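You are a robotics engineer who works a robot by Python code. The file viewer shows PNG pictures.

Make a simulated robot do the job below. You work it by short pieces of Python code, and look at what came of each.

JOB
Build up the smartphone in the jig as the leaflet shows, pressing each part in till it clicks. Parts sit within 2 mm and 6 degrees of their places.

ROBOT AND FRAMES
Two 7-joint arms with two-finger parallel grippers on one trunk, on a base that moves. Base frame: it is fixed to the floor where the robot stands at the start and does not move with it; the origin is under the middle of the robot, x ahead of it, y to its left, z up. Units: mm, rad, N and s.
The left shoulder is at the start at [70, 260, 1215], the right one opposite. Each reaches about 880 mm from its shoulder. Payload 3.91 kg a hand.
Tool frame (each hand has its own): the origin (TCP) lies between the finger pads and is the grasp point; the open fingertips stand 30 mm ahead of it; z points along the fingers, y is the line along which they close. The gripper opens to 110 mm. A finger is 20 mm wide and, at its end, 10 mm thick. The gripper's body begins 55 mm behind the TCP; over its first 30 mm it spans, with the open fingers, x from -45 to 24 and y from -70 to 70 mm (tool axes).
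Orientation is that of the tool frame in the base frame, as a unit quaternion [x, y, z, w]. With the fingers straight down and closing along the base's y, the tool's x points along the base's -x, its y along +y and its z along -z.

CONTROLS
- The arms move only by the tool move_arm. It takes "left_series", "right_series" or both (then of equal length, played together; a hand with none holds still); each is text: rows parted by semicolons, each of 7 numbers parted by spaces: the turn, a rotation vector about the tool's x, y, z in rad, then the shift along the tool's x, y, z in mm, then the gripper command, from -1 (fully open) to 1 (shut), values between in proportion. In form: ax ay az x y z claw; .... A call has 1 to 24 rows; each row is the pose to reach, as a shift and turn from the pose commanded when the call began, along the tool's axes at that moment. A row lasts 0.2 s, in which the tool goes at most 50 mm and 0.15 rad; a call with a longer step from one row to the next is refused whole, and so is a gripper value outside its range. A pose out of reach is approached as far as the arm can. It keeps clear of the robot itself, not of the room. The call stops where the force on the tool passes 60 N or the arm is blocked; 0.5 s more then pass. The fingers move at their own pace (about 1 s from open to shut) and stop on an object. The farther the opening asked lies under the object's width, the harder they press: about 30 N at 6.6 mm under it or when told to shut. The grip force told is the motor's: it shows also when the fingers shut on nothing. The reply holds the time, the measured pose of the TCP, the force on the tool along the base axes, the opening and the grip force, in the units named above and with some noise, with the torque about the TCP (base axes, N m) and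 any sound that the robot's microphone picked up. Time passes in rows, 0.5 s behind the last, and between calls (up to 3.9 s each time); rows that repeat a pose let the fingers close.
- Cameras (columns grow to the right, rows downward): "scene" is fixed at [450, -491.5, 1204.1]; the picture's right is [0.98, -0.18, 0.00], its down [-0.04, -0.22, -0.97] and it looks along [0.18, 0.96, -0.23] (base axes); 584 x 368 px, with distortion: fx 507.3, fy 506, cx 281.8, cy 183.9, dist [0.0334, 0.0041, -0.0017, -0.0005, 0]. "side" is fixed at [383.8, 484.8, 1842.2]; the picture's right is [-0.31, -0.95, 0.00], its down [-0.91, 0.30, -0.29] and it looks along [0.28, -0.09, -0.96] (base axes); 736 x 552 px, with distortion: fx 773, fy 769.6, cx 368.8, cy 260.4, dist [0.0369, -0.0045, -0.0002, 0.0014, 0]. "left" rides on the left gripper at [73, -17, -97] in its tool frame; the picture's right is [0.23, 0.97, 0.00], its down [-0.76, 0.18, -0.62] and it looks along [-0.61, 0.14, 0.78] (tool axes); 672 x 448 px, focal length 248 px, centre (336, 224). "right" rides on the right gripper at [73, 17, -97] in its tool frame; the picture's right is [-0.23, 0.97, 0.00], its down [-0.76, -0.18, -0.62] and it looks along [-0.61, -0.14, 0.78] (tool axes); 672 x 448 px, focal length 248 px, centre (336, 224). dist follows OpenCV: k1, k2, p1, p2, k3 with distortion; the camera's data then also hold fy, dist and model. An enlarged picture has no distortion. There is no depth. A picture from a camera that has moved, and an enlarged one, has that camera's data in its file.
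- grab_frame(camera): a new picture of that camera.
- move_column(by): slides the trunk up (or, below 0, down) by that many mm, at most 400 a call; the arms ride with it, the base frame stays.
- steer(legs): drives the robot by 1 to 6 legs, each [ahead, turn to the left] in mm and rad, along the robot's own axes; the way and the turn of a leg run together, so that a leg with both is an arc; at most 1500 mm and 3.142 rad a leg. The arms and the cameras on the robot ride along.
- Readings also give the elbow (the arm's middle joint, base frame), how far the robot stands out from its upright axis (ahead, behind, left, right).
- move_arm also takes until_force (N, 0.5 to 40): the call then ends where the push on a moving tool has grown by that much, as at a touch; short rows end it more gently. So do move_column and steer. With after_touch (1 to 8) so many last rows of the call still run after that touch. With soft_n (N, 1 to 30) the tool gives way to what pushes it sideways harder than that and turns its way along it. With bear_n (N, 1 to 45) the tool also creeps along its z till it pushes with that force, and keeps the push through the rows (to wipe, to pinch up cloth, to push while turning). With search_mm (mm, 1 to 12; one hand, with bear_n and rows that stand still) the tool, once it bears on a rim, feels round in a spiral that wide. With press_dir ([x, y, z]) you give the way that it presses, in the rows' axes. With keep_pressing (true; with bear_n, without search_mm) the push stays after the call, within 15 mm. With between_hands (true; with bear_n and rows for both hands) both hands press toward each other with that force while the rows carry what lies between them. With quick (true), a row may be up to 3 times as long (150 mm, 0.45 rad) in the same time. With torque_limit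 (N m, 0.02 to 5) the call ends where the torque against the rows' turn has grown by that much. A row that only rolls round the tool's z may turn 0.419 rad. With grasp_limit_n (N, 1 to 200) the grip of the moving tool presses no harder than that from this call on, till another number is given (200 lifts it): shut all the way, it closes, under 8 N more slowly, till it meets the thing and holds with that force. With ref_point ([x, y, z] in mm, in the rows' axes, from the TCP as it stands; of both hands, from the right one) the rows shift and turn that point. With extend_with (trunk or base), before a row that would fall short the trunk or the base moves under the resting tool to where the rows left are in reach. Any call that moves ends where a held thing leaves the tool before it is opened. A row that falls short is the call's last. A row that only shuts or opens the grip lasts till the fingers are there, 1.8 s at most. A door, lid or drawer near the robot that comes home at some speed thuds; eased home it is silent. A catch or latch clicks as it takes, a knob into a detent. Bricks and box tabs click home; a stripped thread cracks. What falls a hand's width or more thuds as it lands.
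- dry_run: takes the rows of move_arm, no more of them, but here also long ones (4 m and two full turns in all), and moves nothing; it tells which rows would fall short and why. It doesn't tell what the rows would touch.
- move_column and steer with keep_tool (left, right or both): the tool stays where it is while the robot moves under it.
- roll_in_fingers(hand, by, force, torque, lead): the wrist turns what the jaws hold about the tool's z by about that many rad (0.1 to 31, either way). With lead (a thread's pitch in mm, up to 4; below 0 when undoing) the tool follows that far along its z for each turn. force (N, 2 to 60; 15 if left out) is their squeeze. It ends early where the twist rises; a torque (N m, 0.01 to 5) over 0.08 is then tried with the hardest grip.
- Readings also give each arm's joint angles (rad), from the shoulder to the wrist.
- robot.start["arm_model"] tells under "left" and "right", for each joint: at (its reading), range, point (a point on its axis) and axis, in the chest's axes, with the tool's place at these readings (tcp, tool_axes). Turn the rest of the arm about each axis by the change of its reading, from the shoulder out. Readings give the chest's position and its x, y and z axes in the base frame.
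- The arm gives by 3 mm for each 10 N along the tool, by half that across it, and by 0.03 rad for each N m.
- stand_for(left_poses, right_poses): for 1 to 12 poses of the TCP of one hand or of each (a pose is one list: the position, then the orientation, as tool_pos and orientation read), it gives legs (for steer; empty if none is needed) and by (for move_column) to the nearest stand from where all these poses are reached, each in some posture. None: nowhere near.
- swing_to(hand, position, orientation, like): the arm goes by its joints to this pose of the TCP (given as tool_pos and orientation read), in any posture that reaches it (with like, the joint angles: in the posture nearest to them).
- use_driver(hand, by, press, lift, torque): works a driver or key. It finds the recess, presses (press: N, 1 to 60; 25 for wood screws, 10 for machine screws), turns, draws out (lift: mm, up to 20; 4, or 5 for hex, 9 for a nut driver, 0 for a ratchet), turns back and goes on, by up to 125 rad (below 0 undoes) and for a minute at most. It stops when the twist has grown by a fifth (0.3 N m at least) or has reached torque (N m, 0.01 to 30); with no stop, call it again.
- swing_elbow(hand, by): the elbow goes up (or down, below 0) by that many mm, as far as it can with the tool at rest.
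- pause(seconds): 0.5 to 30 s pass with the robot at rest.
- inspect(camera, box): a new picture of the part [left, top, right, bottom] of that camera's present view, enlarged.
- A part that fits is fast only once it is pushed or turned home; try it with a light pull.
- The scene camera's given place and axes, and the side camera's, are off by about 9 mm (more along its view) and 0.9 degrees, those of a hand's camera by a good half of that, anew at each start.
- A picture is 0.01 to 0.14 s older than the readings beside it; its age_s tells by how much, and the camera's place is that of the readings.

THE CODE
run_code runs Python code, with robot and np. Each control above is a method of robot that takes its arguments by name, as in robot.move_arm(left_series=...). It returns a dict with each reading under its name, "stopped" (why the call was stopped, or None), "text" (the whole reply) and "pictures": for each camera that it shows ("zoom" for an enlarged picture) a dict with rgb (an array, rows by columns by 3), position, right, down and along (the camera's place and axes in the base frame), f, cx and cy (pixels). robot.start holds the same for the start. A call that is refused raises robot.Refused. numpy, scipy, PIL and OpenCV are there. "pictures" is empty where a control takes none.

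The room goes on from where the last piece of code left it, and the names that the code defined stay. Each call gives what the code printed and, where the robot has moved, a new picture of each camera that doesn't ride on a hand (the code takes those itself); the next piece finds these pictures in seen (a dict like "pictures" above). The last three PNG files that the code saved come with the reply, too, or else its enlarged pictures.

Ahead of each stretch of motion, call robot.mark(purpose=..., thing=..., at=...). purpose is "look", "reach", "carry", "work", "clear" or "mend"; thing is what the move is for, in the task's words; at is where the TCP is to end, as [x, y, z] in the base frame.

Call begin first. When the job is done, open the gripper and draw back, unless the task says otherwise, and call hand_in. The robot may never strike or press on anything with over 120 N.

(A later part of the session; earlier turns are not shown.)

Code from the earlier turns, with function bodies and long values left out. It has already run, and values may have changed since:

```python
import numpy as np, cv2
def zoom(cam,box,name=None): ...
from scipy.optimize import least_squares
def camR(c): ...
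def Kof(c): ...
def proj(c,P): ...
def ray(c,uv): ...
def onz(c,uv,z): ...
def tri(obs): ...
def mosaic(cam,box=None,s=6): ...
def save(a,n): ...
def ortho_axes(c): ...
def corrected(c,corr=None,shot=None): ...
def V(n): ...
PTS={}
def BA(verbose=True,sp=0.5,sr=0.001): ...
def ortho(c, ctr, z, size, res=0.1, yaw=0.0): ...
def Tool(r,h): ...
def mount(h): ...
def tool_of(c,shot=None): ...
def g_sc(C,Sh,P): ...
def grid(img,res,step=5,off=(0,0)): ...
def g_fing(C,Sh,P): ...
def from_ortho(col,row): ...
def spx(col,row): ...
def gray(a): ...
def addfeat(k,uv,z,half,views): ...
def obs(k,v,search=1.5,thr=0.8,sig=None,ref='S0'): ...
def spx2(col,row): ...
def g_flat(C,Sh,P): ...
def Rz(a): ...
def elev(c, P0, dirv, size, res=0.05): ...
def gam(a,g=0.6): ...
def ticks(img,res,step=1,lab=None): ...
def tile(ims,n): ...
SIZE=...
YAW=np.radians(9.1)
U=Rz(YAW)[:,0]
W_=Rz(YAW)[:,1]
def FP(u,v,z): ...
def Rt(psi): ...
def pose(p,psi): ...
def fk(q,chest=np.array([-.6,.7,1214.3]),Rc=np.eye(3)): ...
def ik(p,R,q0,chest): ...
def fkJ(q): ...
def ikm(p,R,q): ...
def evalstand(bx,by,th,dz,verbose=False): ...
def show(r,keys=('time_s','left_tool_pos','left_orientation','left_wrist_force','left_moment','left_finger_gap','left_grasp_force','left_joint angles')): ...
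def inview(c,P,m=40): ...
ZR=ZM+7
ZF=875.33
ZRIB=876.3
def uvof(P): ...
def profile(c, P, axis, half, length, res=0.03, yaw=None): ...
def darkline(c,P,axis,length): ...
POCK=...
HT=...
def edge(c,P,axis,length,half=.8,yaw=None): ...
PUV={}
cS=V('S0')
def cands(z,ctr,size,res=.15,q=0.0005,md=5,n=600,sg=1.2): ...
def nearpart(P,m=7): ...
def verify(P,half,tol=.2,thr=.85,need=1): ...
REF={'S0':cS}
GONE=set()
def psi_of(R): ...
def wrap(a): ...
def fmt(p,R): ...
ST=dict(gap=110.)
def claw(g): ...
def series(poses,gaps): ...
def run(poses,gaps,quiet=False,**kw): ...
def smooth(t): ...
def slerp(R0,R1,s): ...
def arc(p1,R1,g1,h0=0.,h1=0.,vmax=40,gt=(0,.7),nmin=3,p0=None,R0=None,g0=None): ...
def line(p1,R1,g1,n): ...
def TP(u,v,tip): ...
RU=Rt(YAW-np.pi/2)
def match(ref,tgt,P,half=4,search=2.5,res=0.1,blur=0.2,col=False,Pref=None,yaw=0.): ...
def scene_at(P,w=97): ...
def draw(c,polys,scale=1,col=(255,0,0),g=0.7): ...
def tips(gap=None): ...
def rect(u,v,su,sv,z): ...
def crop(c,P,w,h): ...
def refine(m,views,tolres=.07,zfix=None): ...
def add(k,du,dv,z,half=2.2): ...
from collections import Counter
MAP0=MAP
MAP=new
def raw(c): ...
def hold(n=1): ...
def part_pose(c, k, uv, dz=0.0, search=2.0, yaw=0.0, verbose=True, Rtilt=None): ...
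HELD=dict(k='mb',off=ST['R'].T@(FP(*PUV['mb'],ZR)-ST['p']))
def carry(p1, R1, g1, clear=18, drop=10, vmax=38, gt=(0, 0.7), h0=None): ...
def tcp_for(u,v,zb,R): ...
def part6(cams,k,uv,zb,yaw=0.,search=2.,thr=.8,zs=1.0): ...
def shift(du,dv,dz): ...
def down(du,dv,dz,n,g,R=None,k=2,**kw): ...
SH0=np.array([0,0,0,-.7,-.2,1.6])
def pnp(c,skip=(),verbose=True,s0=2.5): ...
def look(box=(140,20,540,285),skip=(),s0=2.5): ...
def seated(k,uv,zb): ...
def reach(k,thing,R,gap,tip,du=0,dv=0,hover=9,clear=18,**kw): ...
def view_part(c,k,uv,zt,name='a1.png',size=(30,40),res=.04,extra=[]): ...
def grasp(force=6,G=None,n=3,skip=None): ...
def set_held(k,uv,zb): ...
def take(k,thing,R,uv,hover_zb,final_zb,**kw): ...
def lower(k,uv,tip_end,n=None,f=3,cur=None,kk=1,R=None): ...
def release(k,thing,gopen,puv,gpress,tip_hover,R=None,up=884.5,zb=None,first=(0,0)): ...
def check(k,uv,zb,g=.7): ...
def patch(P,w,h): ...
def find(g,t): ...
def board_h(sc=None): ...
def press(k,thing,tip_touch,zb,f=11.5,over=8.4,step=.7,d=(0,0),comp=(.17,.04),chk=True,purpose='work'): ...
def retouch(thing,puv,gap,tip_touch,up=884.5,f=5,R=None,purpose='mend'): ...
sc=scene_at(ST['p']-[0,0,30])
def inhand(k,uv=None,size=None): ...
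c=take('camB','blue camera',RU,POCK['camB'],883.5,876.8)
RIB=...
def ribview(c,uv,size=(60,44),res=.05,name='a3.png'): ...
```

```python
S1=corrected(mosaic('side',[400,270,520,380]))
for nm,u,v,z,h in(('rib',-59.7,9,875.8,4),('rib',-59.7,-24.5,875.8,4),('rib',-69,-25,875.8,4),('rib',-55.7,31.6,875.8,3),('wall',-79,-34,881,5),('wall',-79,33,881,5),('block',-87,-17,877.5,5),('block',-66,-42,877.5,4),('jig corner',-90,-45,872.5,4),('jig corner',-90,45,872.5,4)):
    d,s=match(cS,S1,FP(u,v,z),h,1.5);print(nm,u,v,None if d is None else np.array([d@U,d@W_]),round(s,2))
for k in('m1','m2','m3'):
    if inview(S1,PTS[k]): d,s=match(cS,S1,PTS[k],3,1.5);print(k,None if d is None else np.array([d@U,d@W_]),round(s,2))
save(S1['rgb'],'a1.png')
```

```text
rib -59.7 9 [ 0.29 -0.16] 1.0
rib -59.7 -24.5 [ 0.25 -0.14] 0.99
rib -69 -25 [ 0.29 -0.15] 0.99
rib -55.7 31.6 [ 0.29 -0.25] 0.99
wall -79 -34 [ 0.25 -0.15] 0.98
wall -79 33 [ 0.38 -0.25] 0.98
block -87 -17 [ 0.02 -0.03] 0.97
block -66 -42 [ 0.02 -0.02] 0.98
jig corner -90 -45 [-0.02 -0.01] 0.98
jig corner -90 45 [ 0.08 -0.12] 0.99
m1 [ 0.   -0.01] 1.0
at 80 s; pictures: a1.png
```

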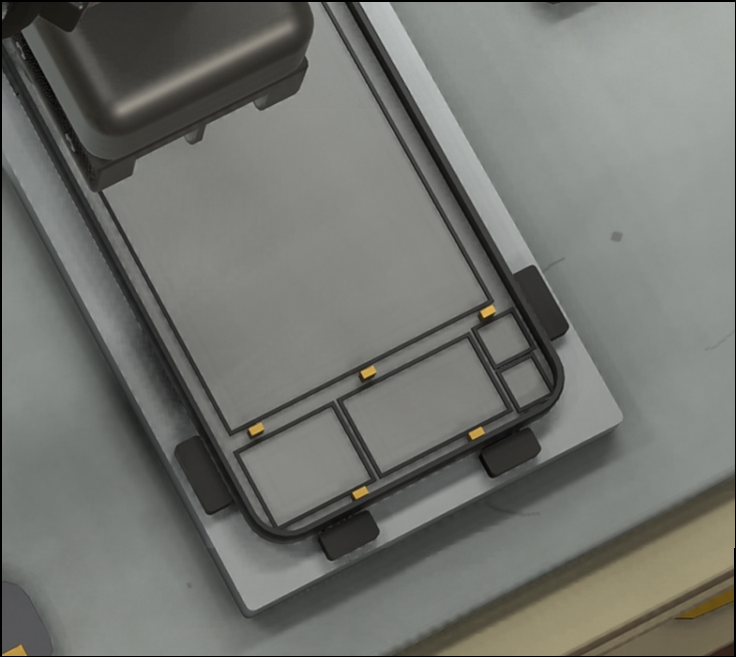

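```python
FO=np.array([.33,-.3,np.radians(-.1)])
def onframe(m): return m['own']=='frame' or m['own'].endswith('_in')
def fmove(P,fo):
    P=np.atleast_2d(P);c0=FP(0,0,0);return (P-c0)@Rz(fo[2]).T+c0+fo[0]*U+fo[1]*W_
def PK(k): return uvof(fmove(FP(*(POCK[k] if isinstance(k,str) else k),0),FO)[0])
def pnp(c,skip=(),verbose=True,s0=2.5):
    x=np.r_[SH0,FO];x0=x.copy()
    for search in(s0,0.8):
        cc=corrected(c,None,x[:6]);P3=[];UV=[];ids=[]
        for i,m in enumerate(MAP):
            if m['own'] in GONE or m['own'] in skip: continue
            P=fmove(m['P'],x[6:])[0] if onframe(m) else m['P']
            if not inview(cc,P,30): continue
            d,s=match(REF[m['ref']],cc,P,m['half'],search,Pref=m.get('Pref',m['P']))
            if d is not None and s>.82: P3.append(m['P']);UV.append(proj(cc,P+d)[0]);ids.append(i)
        P3=np.array(P3);UV=np.array(UV);fr=np.array([onframe(MAP[i]) for i in ids])
        def err(x): return proj(corrected(c,None,x[:6]),np.where(fr[:,None],fmove(P3,x[6:]),P3))-UV
        def f(x,sc): 
            e=err(x);n=np.linalg.norm(e,axis=1,keepdims=True)+1e-9
            return np.r_[(e/n*sc*np.sqrt(np.log1p((n/sc)**2))/.6).ravel(),(x-x0)/np.array([.0012]*3+[.9]*3+[.1,.1,.0012])]
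        for sc in(10,4,1.2):
            sol=least_squares(f,x,args=(sc,),x_scale=[.001]*3+[1]*5+[.01]);x=sol.x
    e=np.linalg.norm(err(x),axis=1);inl=e<2;shot=x[:6]
    if (fr&inl).sum()>=3: FO[:]=x[6:]
    cc=corrected(c,None,shot);p,R=tool_of(c,shot);cc['tool']=(p,R);cc['FO']=FO.copy()
    if verbose:
        print('pnp n',inl.sum(),'/',len(e),dict(Counter(MAP[i]['own'] for i,o in zip(ids,inl) if o)),'rms %.2f'%np.sqrt((e[inl]**2).mean()),'shot',shot*[1e3,1e3,1e3,1,1,1],'FO',FO*[1,1,57.3]);print('  ',fmt(p,R))
    return cc
def ribview(c,uv,size=(60,44),res=.05,name='a3.png'):
    o=gam(ortho(c,FP(*uv,ZRIB),ZRIB,size,res,YAW),.55).copy();h,w=o.shape[:2]
    for k,(a,b) in RIB.items():
        q=np.array([PK((POCK[k][0]+sa*a/2,POCK[k][1]+sb*b/2)) for sa,sb in((1,1),(1,-1),(-1,-1),(-1,1))])-uv
        pts=np.c_[(w-1)/2-q[:,1]/res,(h-1)/2-q[:,0]/res]
        cv2.polylines(o,[(pts*16).astype(np.int32)],True,(255,0,0),1,cv2.LINE_AA,4)
    if name: save(o,name)
    return o
n=0
for m in MAP0:
    if m['own']=='frame' and not any(m is q for q in MAP): MAP.append(dict(m,P=onz(cS,proj(cS,m['P']),875.78)[0]));n+=1
print('more frame features',n)
c=pnp(raw(c));c=pnp(raw(c));ST['p'],ST['R']=c['tool'];ribview(c,(45,22),size=(70,40),name='a1.png')
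ST['Pb']=ST['p']+ST['R']@HELD['off'];print(uvof(ST['Pb']),ST['Pb'][2],PK('camB'))
```

```text
more frame features 23
pnp n 24 / 25 {'mat': 8, 'tc': 4, 'frame': 10, 'ear': 1, 'sub': 1} rms 0.83 shot [-1.11  1.55  1.6  -0.57  0.37  2.56] FO [ 0.42 -0.27 -0.05]
   u 41.23 v 24.94 tipz 886.35 psi -90.07 tilt(u,v) 0.27 0.07
pnp n 24 / 25 {'mat': 8, 'tc': 4, 'frame': 10, 'ear': 1, 'sub': 1} rms 0.85 shot [-1.28  1.51  1.65 -0.57  0.39  2.54] FO [ 0.43 -0.26 -0.04]
   u 41.24 v 24.95 tipz 886.34 psi -90.07 tilt(u,v) 0.27 0.06
[41.29 27.34] 883.5251513343435 [41.53 26.52]
at 80 s; pictures: a1.png
```

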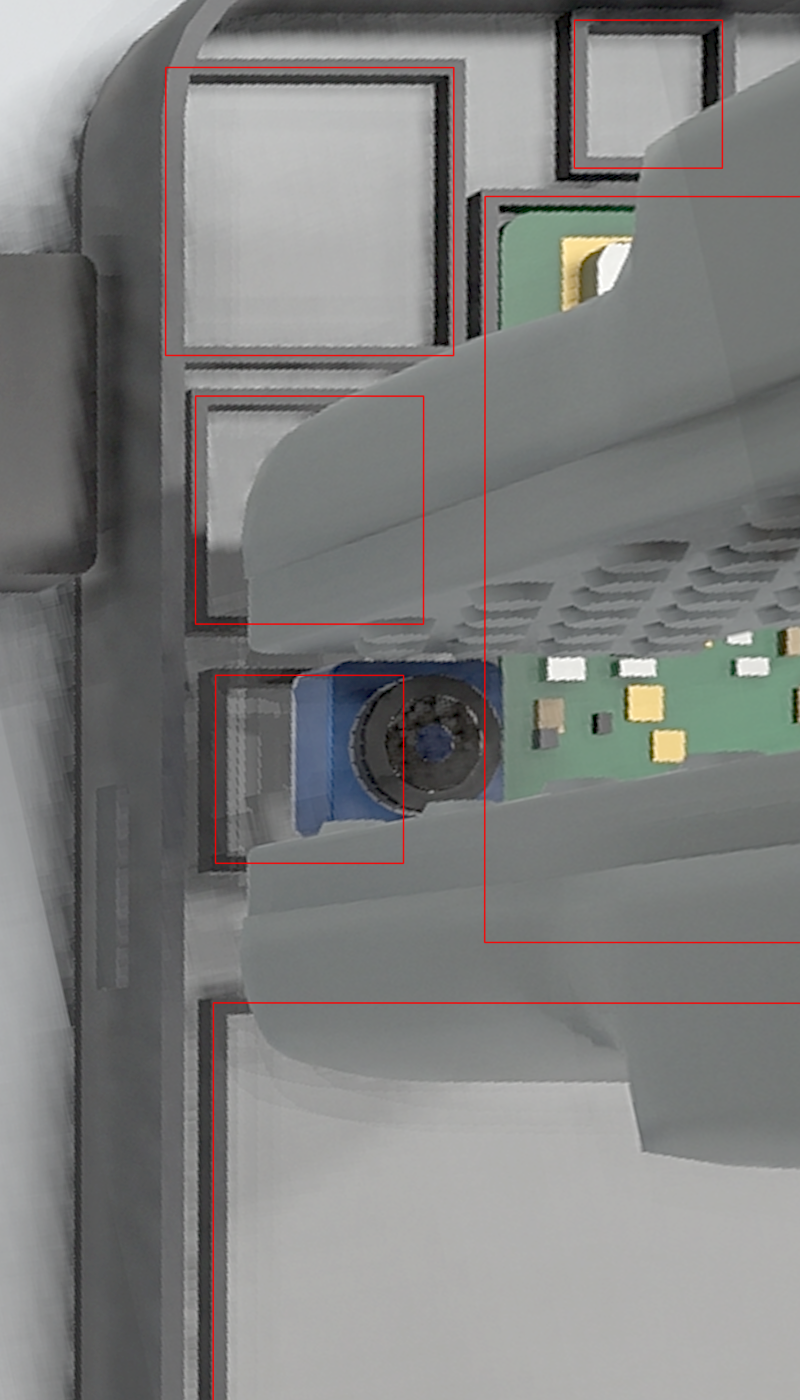

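```python
ZRIB=876.5
c=lower('camB',PK('camB')+[0,-.1],879.4,f=2.5)
```

```text
t 81.1 | u 41.74 v 26.25 tipz 877.60 psi -90.02 tilt(u,v) 0.48 -0.04 | F [-0.5, 0.7, 0.8] M [0.01, 0.0, -0.05] gap 7.7 grip 5.1 | stopped None ["left joints allow a turn about the tool's z of: [4.189, -1.92]"]
pnp n 19 / 20 {'mat': 7, 'tc': 4, 'frame': 6, 'ear': 1, 'sub': 1} rms 0.84 shot [-1.04  0.18 -0.42 -0.4  -0.43  1.58] FO [ 0.37 -0.28  0.  ]
   u 40.54 v 24.75 tipz 879.83 psi -90.09 tilt(u,v) 0.26 0.02
   part by offset [40.59 27.12] zb 877.01 target [41.53 26.42]
   res 0.025 centre px 439.5 319.5
at 81 s; pictures: scene, side, a1.png, a2.png
```

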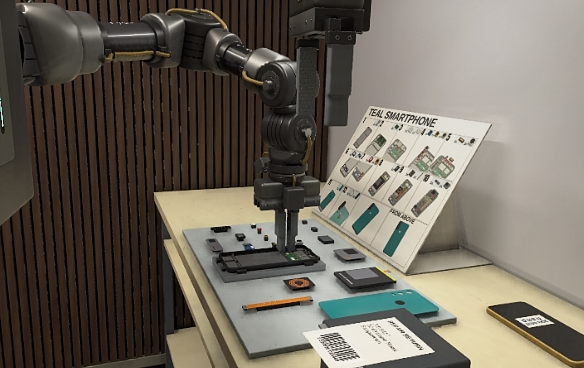

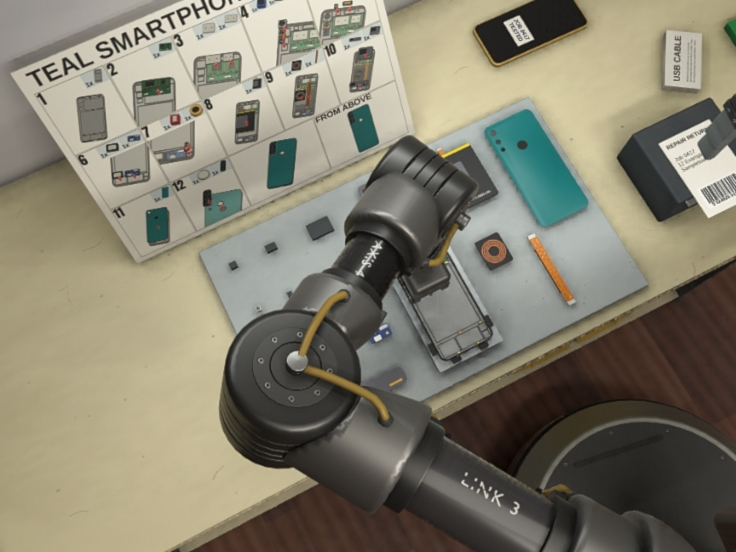

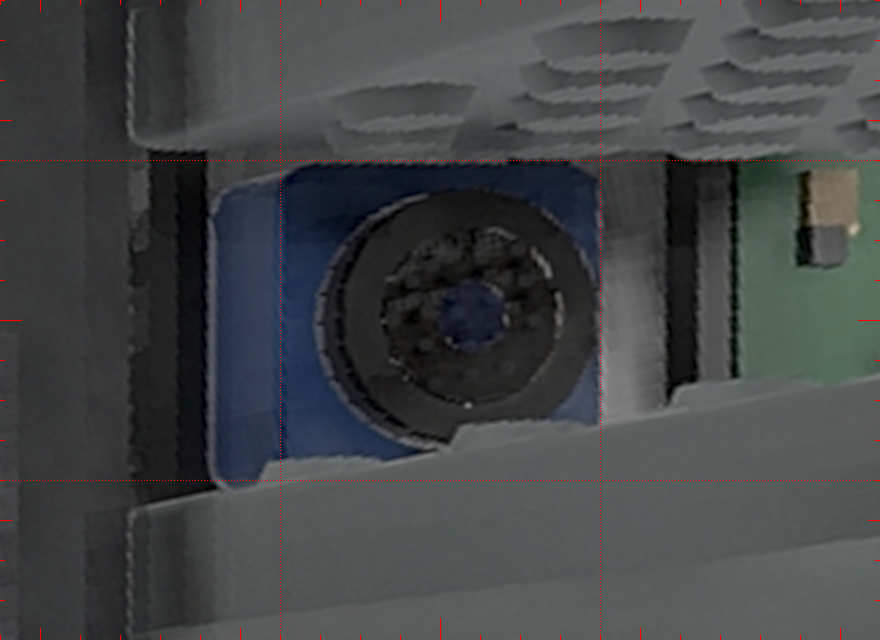

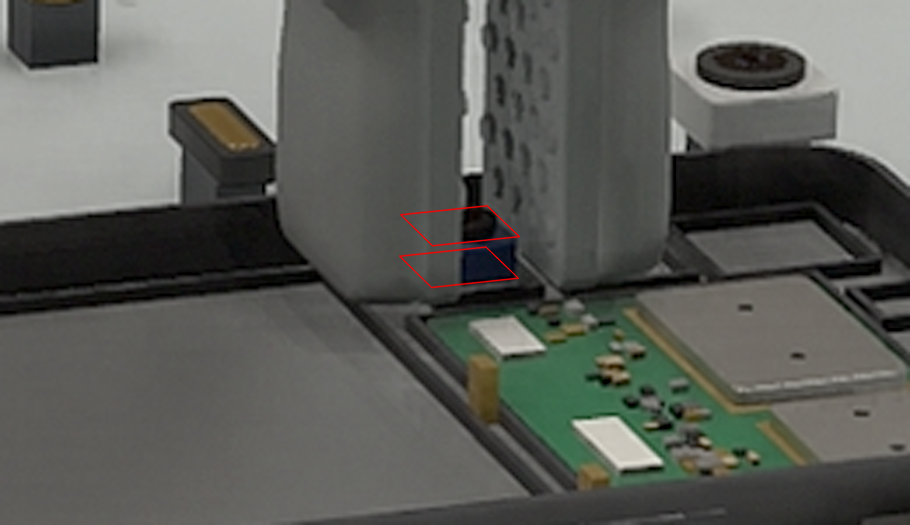

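```python
def nudge(k,tol=.25,bias=(0,-.1),maxit=3,dz=0,gain=1.,corr=(0,0)):
    for i in range(maxit):
        tg=PK(k)+bias;e=tg-uvof(ST['Pb'])-corr
        if np.abs(e).max()<=tol: print('   within',e);return True
        r=down(e[0]*gain,e[1]*gain,dz if i==0 else 0,1,0,k=1);inhand(k,tg)
    e=PK(k)+bias-uvof(ST['Pb'])-corr;print('   left',e);return np.abs(e).max()<=tol
nudge('camB',maxit=1)
```

```text
t 81.5 | u 42.39 v 24.62 tipz 879.10 psi -90.02 tilt(u,v) 0.48 -0.04 | F [-0.3, 0.4, -0.5] M [0.05, -0.01, 0.0] gap 7.7 grip 5.0 | stopped None ["left joints allow a turn about the tool's z of: [4.189, -1.92]"]
pnp n 18 / 18 {'mat': 7, 'tc': 4, 'frame': 5, 'ear': 1, 'sub': 1} rms 0.74 shot [-0.24  0.31 -1.73  0.   -0.11  1.77] FO [ 0.34 -0.3  -0.01]
   u 41.35 v 23.91 tipz 879.55 psi -90.07 tilt(u,v) 0.26 0.00
   part by offset [41.39 26.28] zb 876.73 target [41.45 26.44]
   res 0.025 centre px 439.5 319.5
   left [0.03 0.13]
at 82 s; pictures: scene, side, a1.png, a2.png
```

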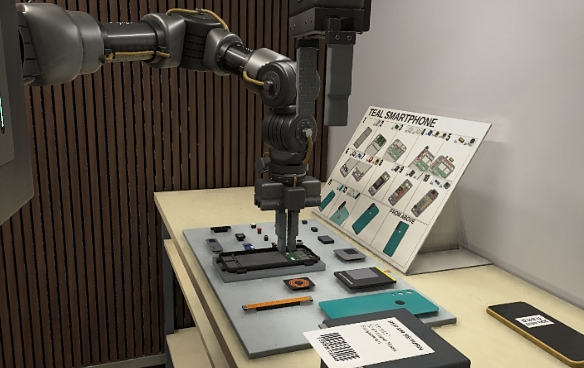

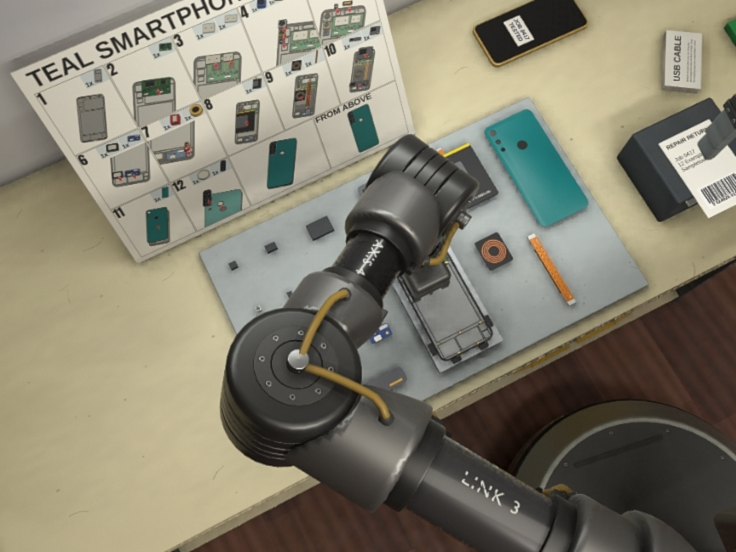

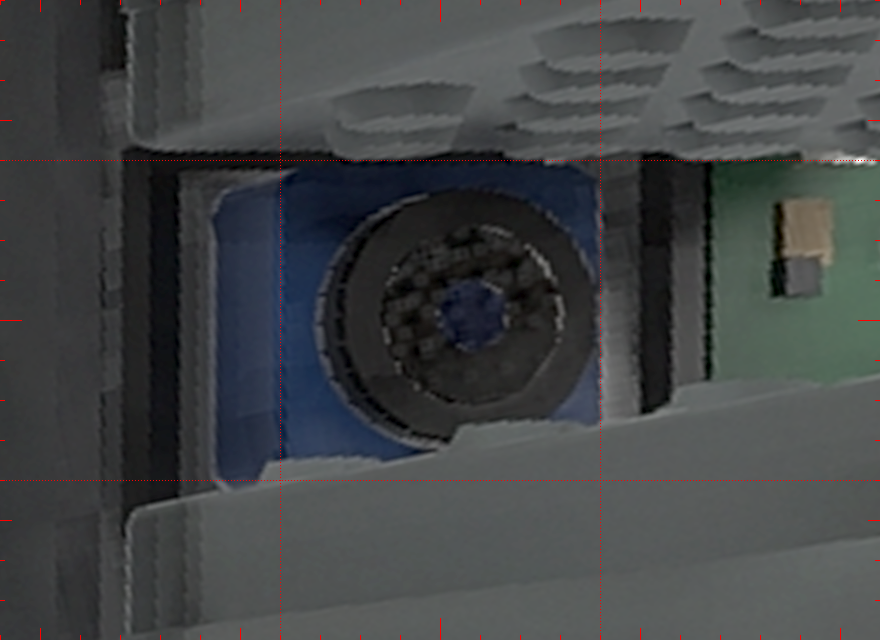

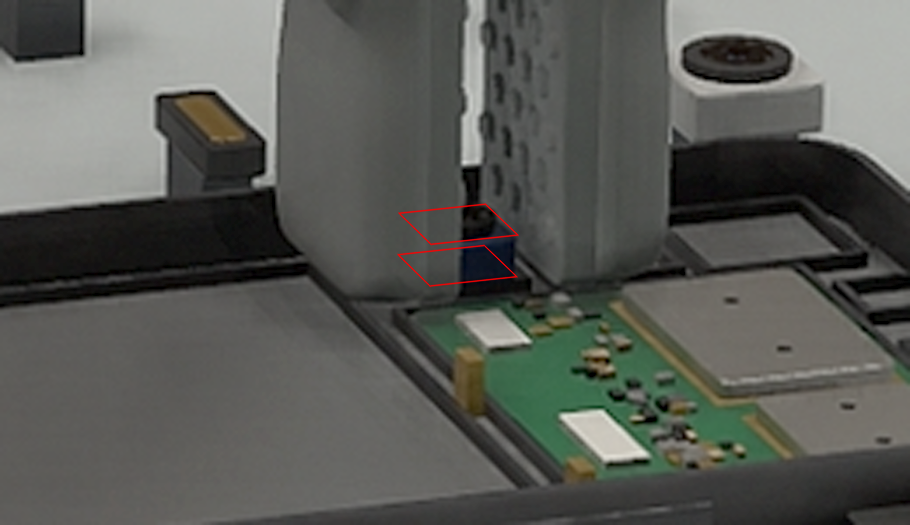

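```python
def check(k,uv,zb,g=.7):
    c=look();uv=PK(k);size=tuple(np.array(SIZE[k])+[8,14]);res=max(.03,max(size)/1100)
    save(view_part(c,k,uv,zb+HT[k],None,size,res),'a1.png')
    sc=scene_at(FP(*uv,zb+3));ST['sc']=sc
    save(draw(crop(sc,FP(*uv,zb+3),260,150),[rect(*uv,*SIZE[k],zb+HT[k])],3.5),'a2.png');return c
c=release('camB','blue camera',11.5,(41.4,24.2),1,885,zb=ZF+1.45,up=885.5)
```

```text
t 83.1 | u 42.64 v 23.67 tipz 883.50 psi -90.02 tilt(u,v) 0.26 0.22 | F [0.0, -0.1, 0.1] M [-0.01, 0.0, -0.01] gap 0.0 grip 0.1 | stopped None ["left joints allow a turn about the tool's z of: [4.189, -1.92]"]
pnp n 25 / 26 {'mat': 8, 'tc': 4, 'frame': 10, 'jig': 1, 'ear': 1, 'sub': 1} rms 0.94 shot [ 0.57  1.09 -1.23 -0.17 -0.3   1.95] FO [ 0.35 -0.26  0.05]
   u 41.59 v 23.95 tipz 884.85 psi -90.03 tilt(u,v) 0.18 0.04
at 83 s; pictures: scene, side, a1.png, a2.png
```

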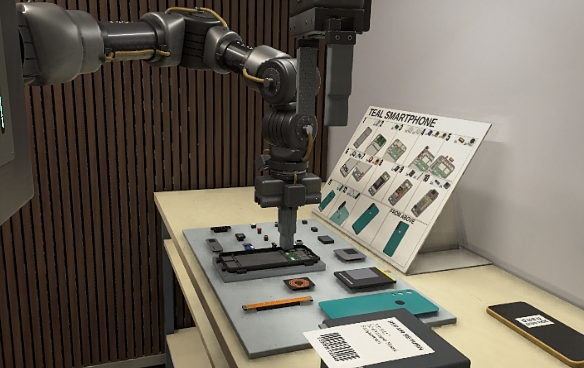

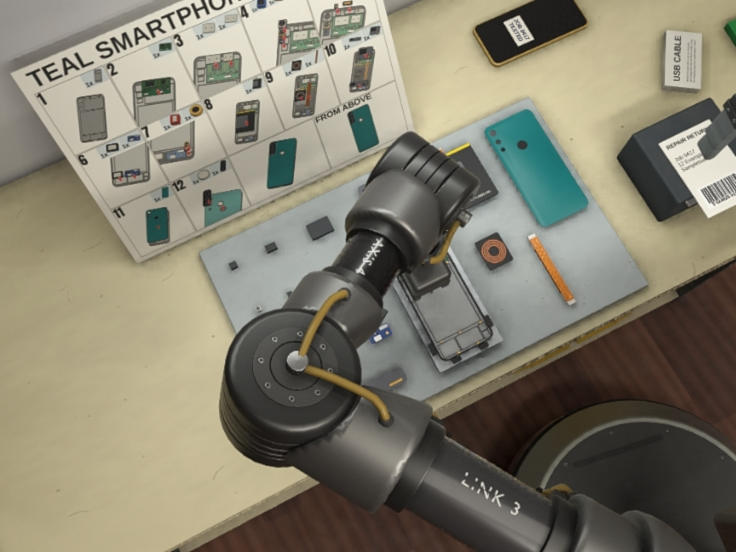

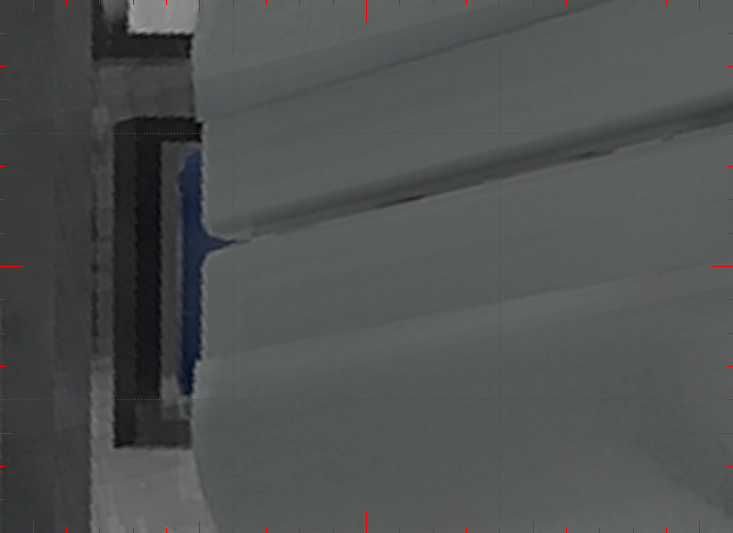

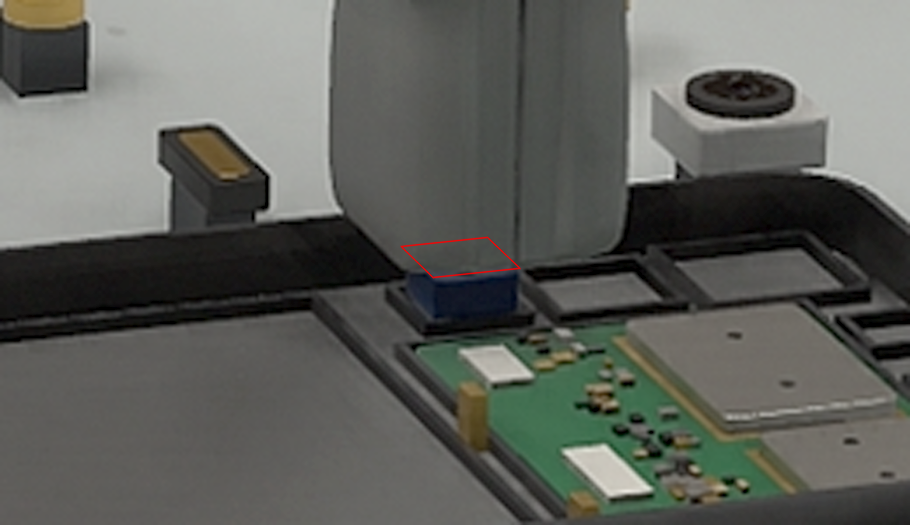

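```python
c=press('camB','blue camera',882.6,ZF,over=9.4,comp=(.12,.03))
```

```text
t 86.0 | u 42.42 v 25.43 tipz 879.50 psi -90.02 tilt(u,v) 0.41 0.05 | F [1.5, 0.1, 2.2] M [0.03, -0.04, 0.02] gap 0.0 grip 0.4 | stopped stopped in row 12 (left hand): the force on the tool changed by as much as was asked; the commanded pose now lies on the row's line, as far along as the tool got ["left joints allow a turn about the tool's z of: [4.189, -1.92]", "stopped in row 12 (left hand): the force on the tool changed by as much as was asked; the commanded pose now lies on the row's line, as far along as the tool got"]
HEARD [] 14 rows
pnp n 23 / 23 {'mat': 8, 'tc': 4, 'frame': 8, 'jig': 1, 'ear': 1, 'sub': 1} rms 0.94 shot [ 0.47  1.72  0.33 -0.33  0.2   1.31] FO [ 0.33 -0.26  0.03]
   u 42.18 v 24.17 tipz 881.23 psi -90.07 tilt(u,v) 0.28 0.04
at 86 s; pictures: scene, side, a1.png, a2.png
```

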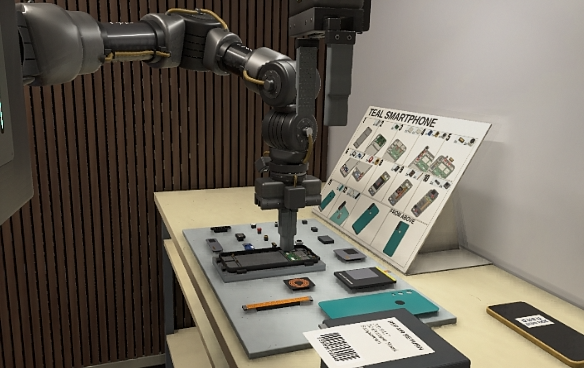

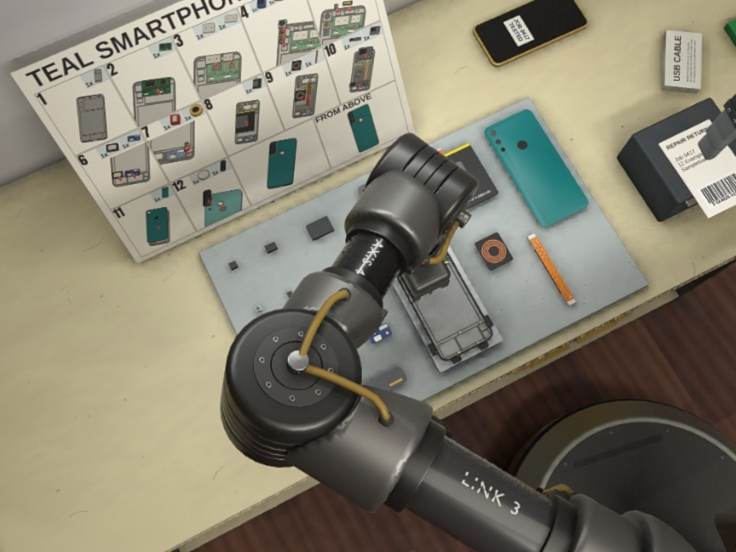

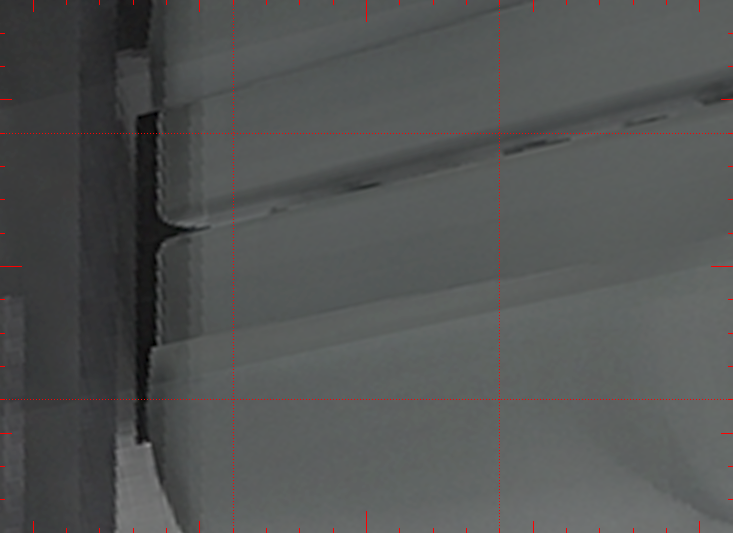

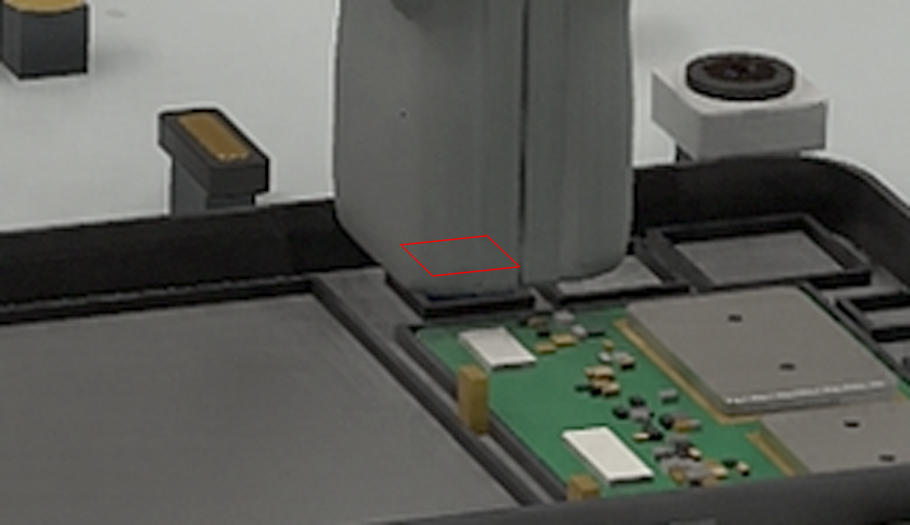

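```python
acc=np.mean([scene_at(FP(41,26.5,878))['rgb'].astype(float) for i in range(3)],0);sc=scene_at(FP(41,26.5,878));sc['rgb']=acc.astype(np.uint8)
uv=PK('camB')
a=draw(crop(sc,FP(*uv,877),90,50),[],10,g=.4)
b=draw(crop(sc,FP(*uv,877),90,50),[rect(*uv,8,8,ZF),rect(*uv,8,8,ZF+1.45),rect(*uv,9.4,9.4,ZRIB)],10,g=.4)
save(np.vstack([a,b]),'a1.png')
```

```text
at 86 s; pictures: a1.png
```

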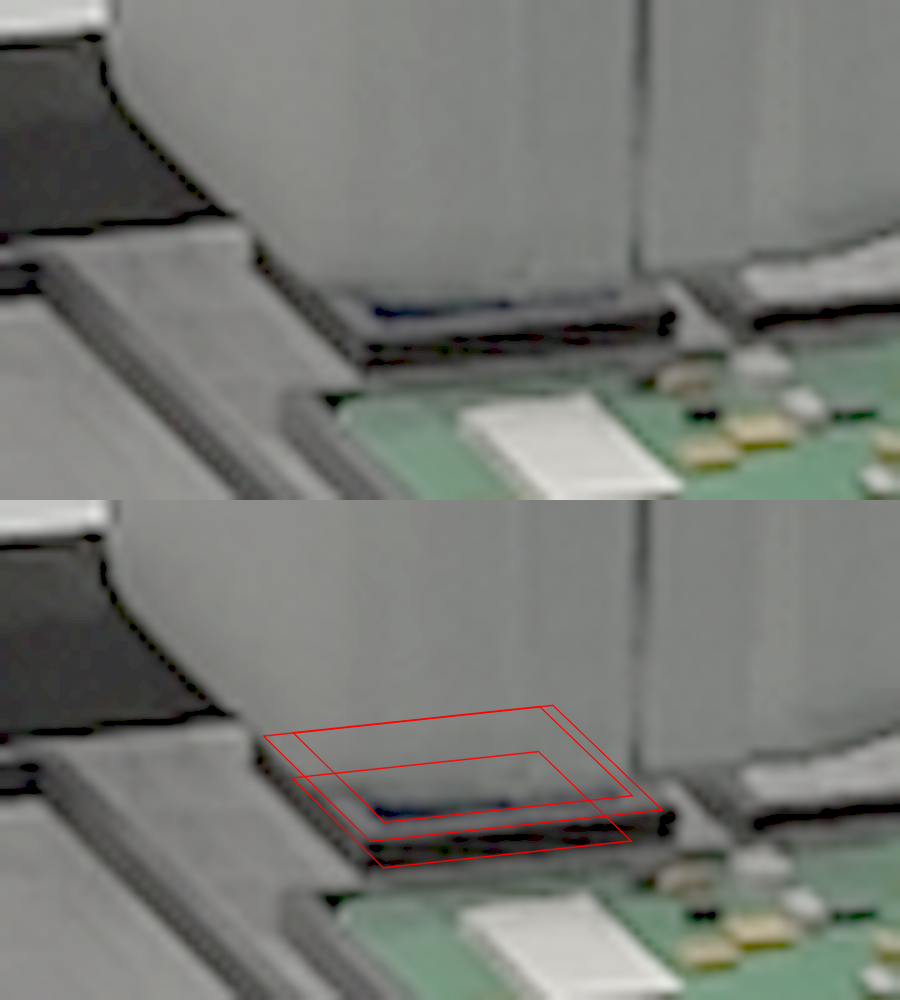

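```python
c=press('camB','blue camera',881.2,ZF,f=16,over=11,step=.8,comp=(.1,.02))
```

```text
t 88.6 | u 43.51 v 24.04 tipz 880.20 psi -90.02 tilt(u,v) 0.41 0.05 | F [1.8, 0.3, 3.8] M [0.02, -0.02, -0.01] gap 0.0 grip 0.9 | stopped stopped in row 10 (left hand): the force on the tool changed by as much as was asked; the commanded pose now lies on the row's line, as far along as the tool got ["left joints allow a turn about the tool's z of: [4.189, -1.92]", "stopped in row 10 (left hand): the force on the tool changed by as much as was asked; the commanded pose now lies on the row's line, as far along as the tool got"]
HEARD [] 13 rows
pnp n 23 / 24 {'mat': 8, 'tc': 4, 'frame': 8, 'jig': 1, 'ear': 1, 'sub': 1} rms 0.84 shot [-0.85  1.31 -1.74  0.01  0.32  1.54] FO [ 0.31 -0.31  0.06]
   u 42.92 v 24.24 tipz 881.21 psi -90.08 tilt(u,v) 0.28 0.09
at 89 s; pictures: scene, side, a1.png, a2.png
```

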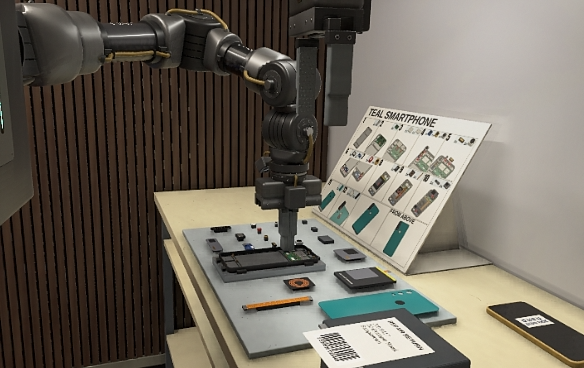

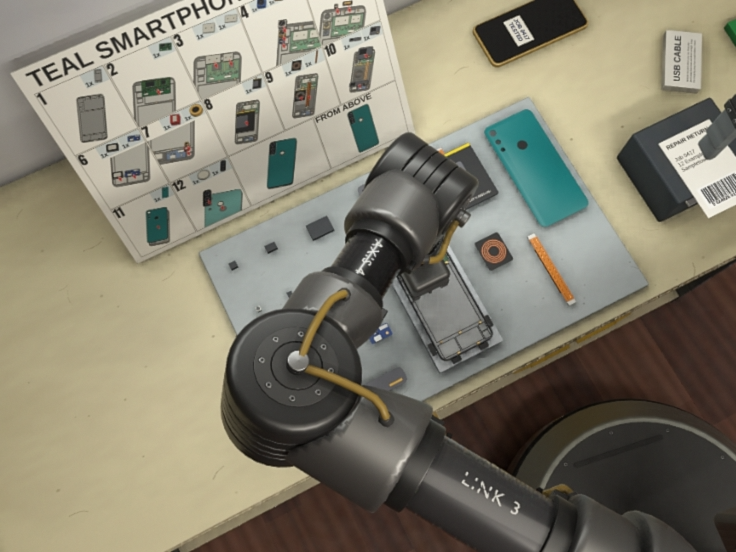

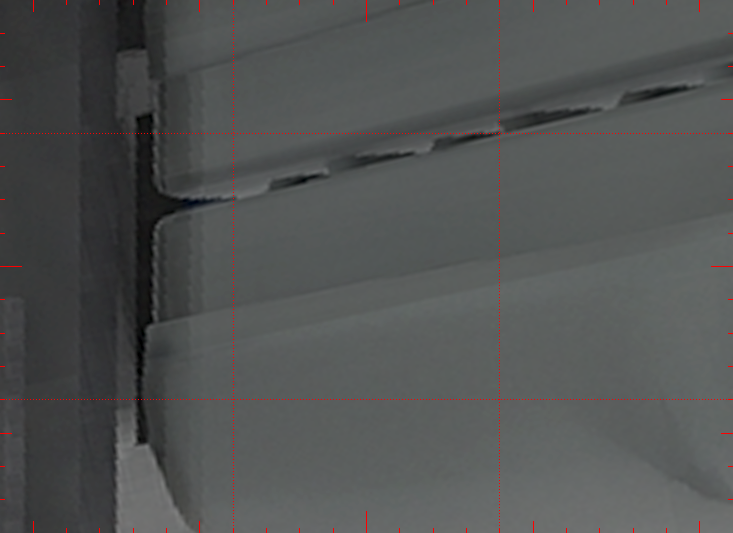

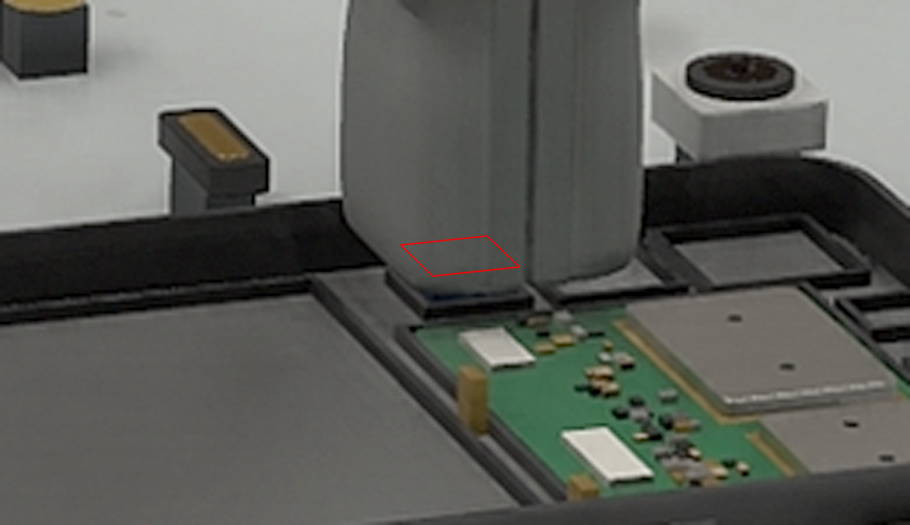

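```python
robot.mark(purpose='look',thing='blue camera',at=[float(x) for x in shift(-1,0,7)])
r=run([(shift(0,0,3),ST['R']),(shift(-1,0,7),ST['R']),(shift(-1,0,7.5),ST['R'])],[1,14,14],grasp_limit_n=200)
c=check('camB',None,ZF+1.45);sc=ST['sc'];uv=PK('camB')
a=draw(crop(sc,FP(*uv,879),90,55),[],10,g=.45)
b=draw(crop(sc,FP(*uv,879),90,55),[rect(*uv,8,8,ZF+1.45+3.7),rect(*uv,8,8,ZF+1.45),rect(*uv,9.4,9.4,ZRIB)],10,g=.45)
save(np.vstack([a,b]),'a2.png');ribview(c,uv,size=(24,24),res=.025);
```

```text
t 89.3 | u 41.32 v 24.89 tipz 884.60 psi -90.02 tilt(u,v) 0.40 -0.11 | F [1.0, -0.2, -0.3] M [0.02, -0.04, -0.04] gap 14.1 grip 0.0 | stopped None ["left joints allow a turn about the tool's z of: [4.189, -1.92]"]
pnp n 23 / 25 {'mat': 7, 'tc': 4, 'frame': 10, 'ear': 1, 'sub': 1} rms 0.79 shot [-0.88  1.61 -0.74 -0.38  0.14  1.76] FO [ 0.31 -0.34  0.05]
   u 40.56 v 24.59 tipz 887.20 psi -90.07 tilt(u,v) 0.32 0.05
at 89 s; pictures: scene, side, a1.png, a2.png, a3.png
```

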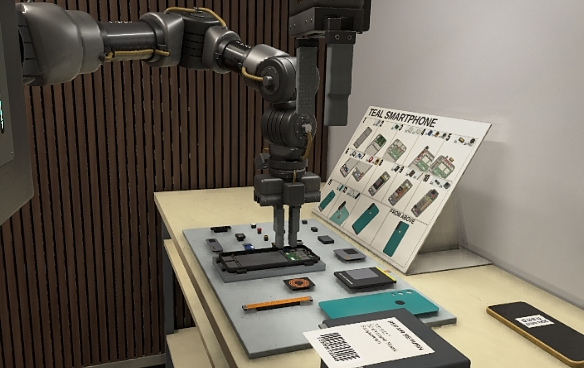

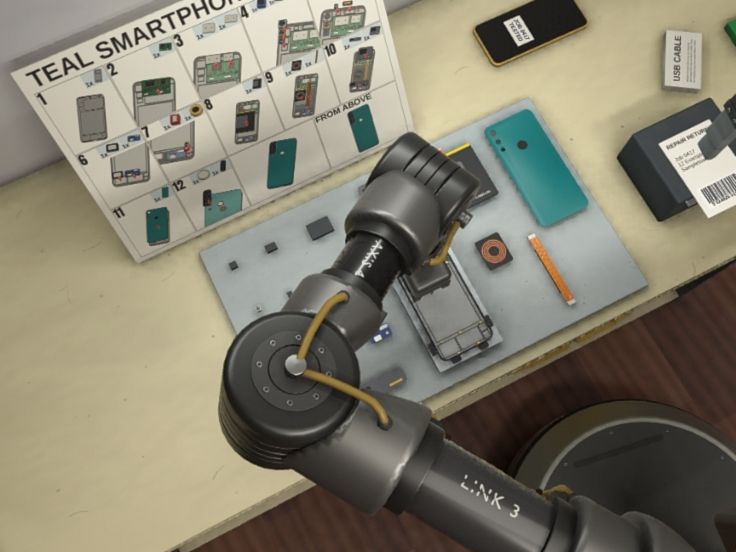

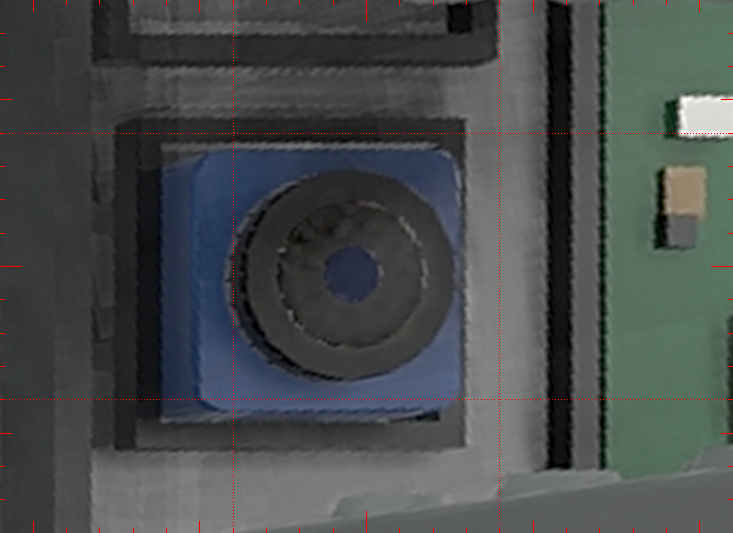

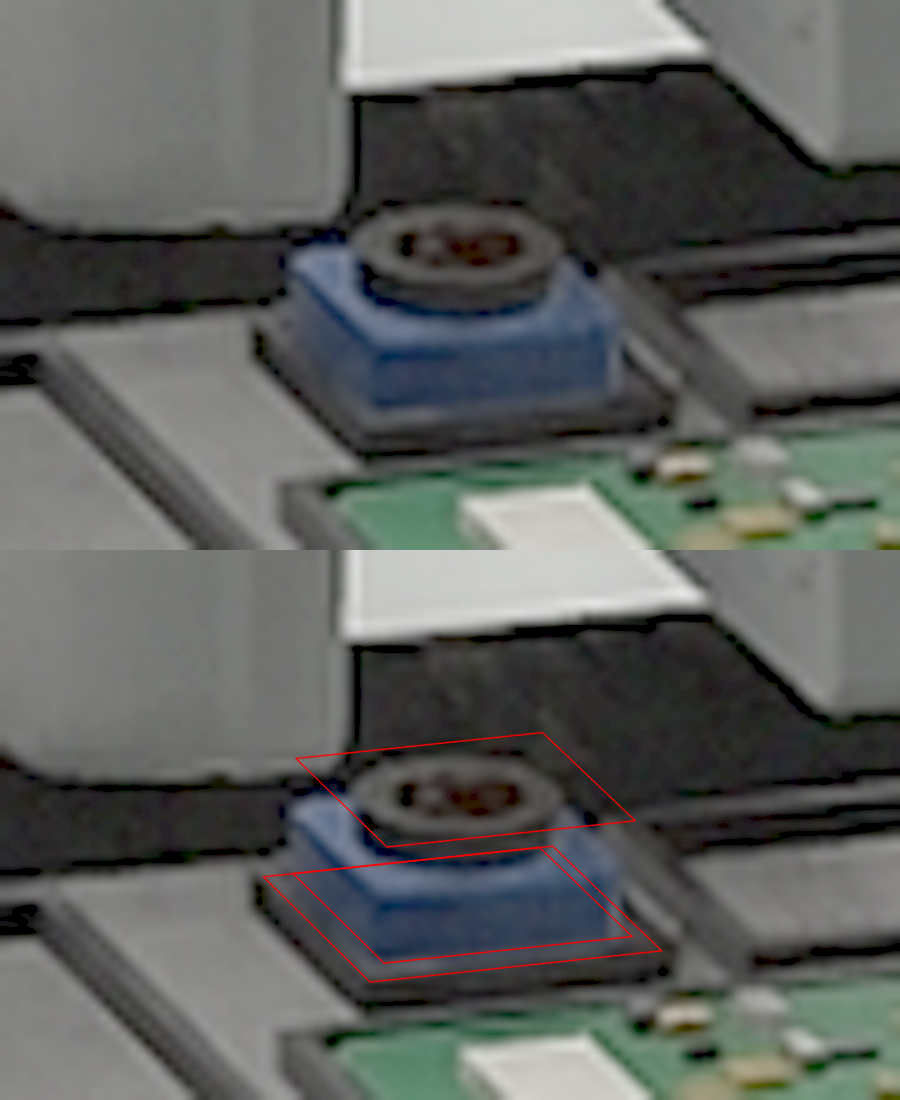

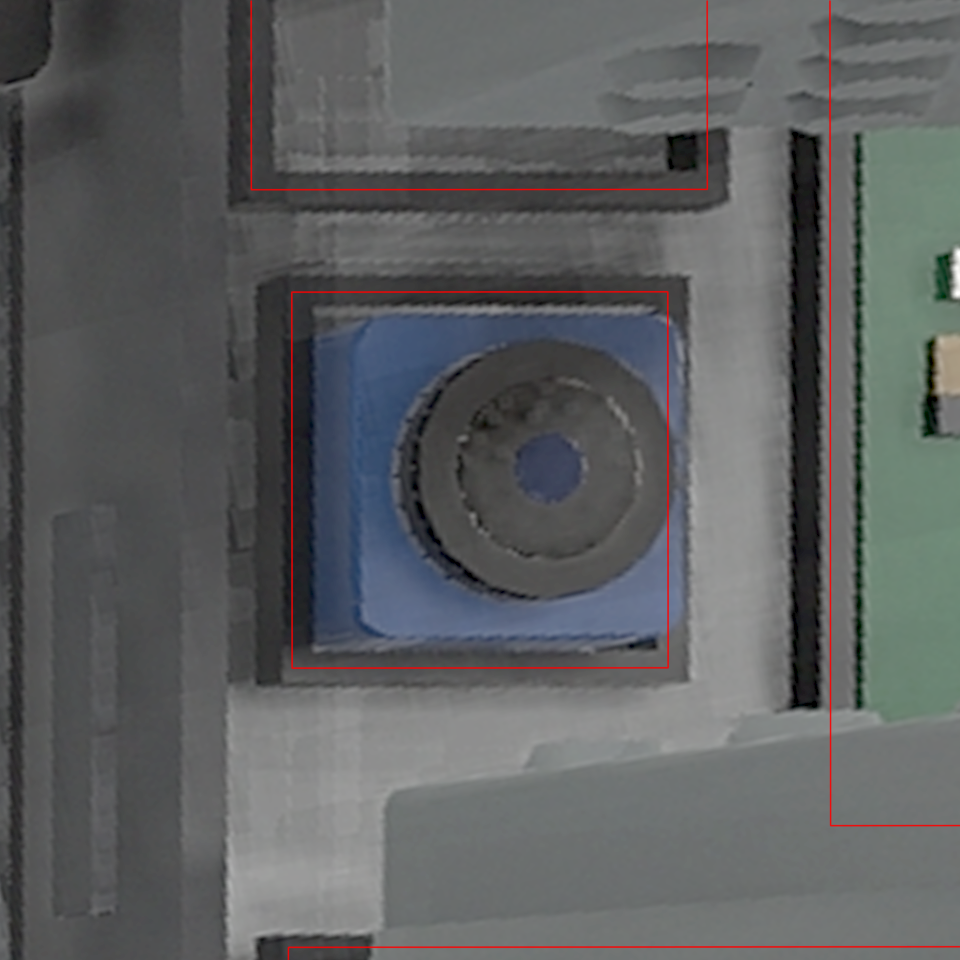

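```python
tg=PK('camB')+[-.1,-2.3];cur=uvof(ST['p'])
robot.mark(purpose='reach',thing='blue camera',at=[float(x) for x in TP(*tg,878.4)])
r=down(*(tg-cur),878.4-(ST['p'][2]-30),5,14,k=1,until_force=3)
c=check('camB',None,ZF);print(PK('camB'))
```

```text
t 90.7 | u 42.35 v 23.72 tipz 877.40 psi -90.09 tilt(u,v) 0.41 0.05 | F [-0.4, 0.0, 1.6] M [-0.02, -0.01, -0.03] gap 14.1 grip 0.5 | stopped None ["left joints allow a turn about the tool's z of: [4.189, -1.92]"]
pnp n 15 / 17 {'mat': 6, 'tc': 4, 'frame': 3, 'ear': 1, 'sub': 1} rms 0.73 shot [ 0.68  0.15 -0.65 -0.59 -0.39  2.01] FO [ 0.33 -0.33  0.04]
   u 42.52 v 23.90 tipz 878.11 psi -90.10 tilt(u,v) 0.25 -0.02
[41.39 26.52]
at 91 s; pictures: scene, side, a1.png, a2.png
```

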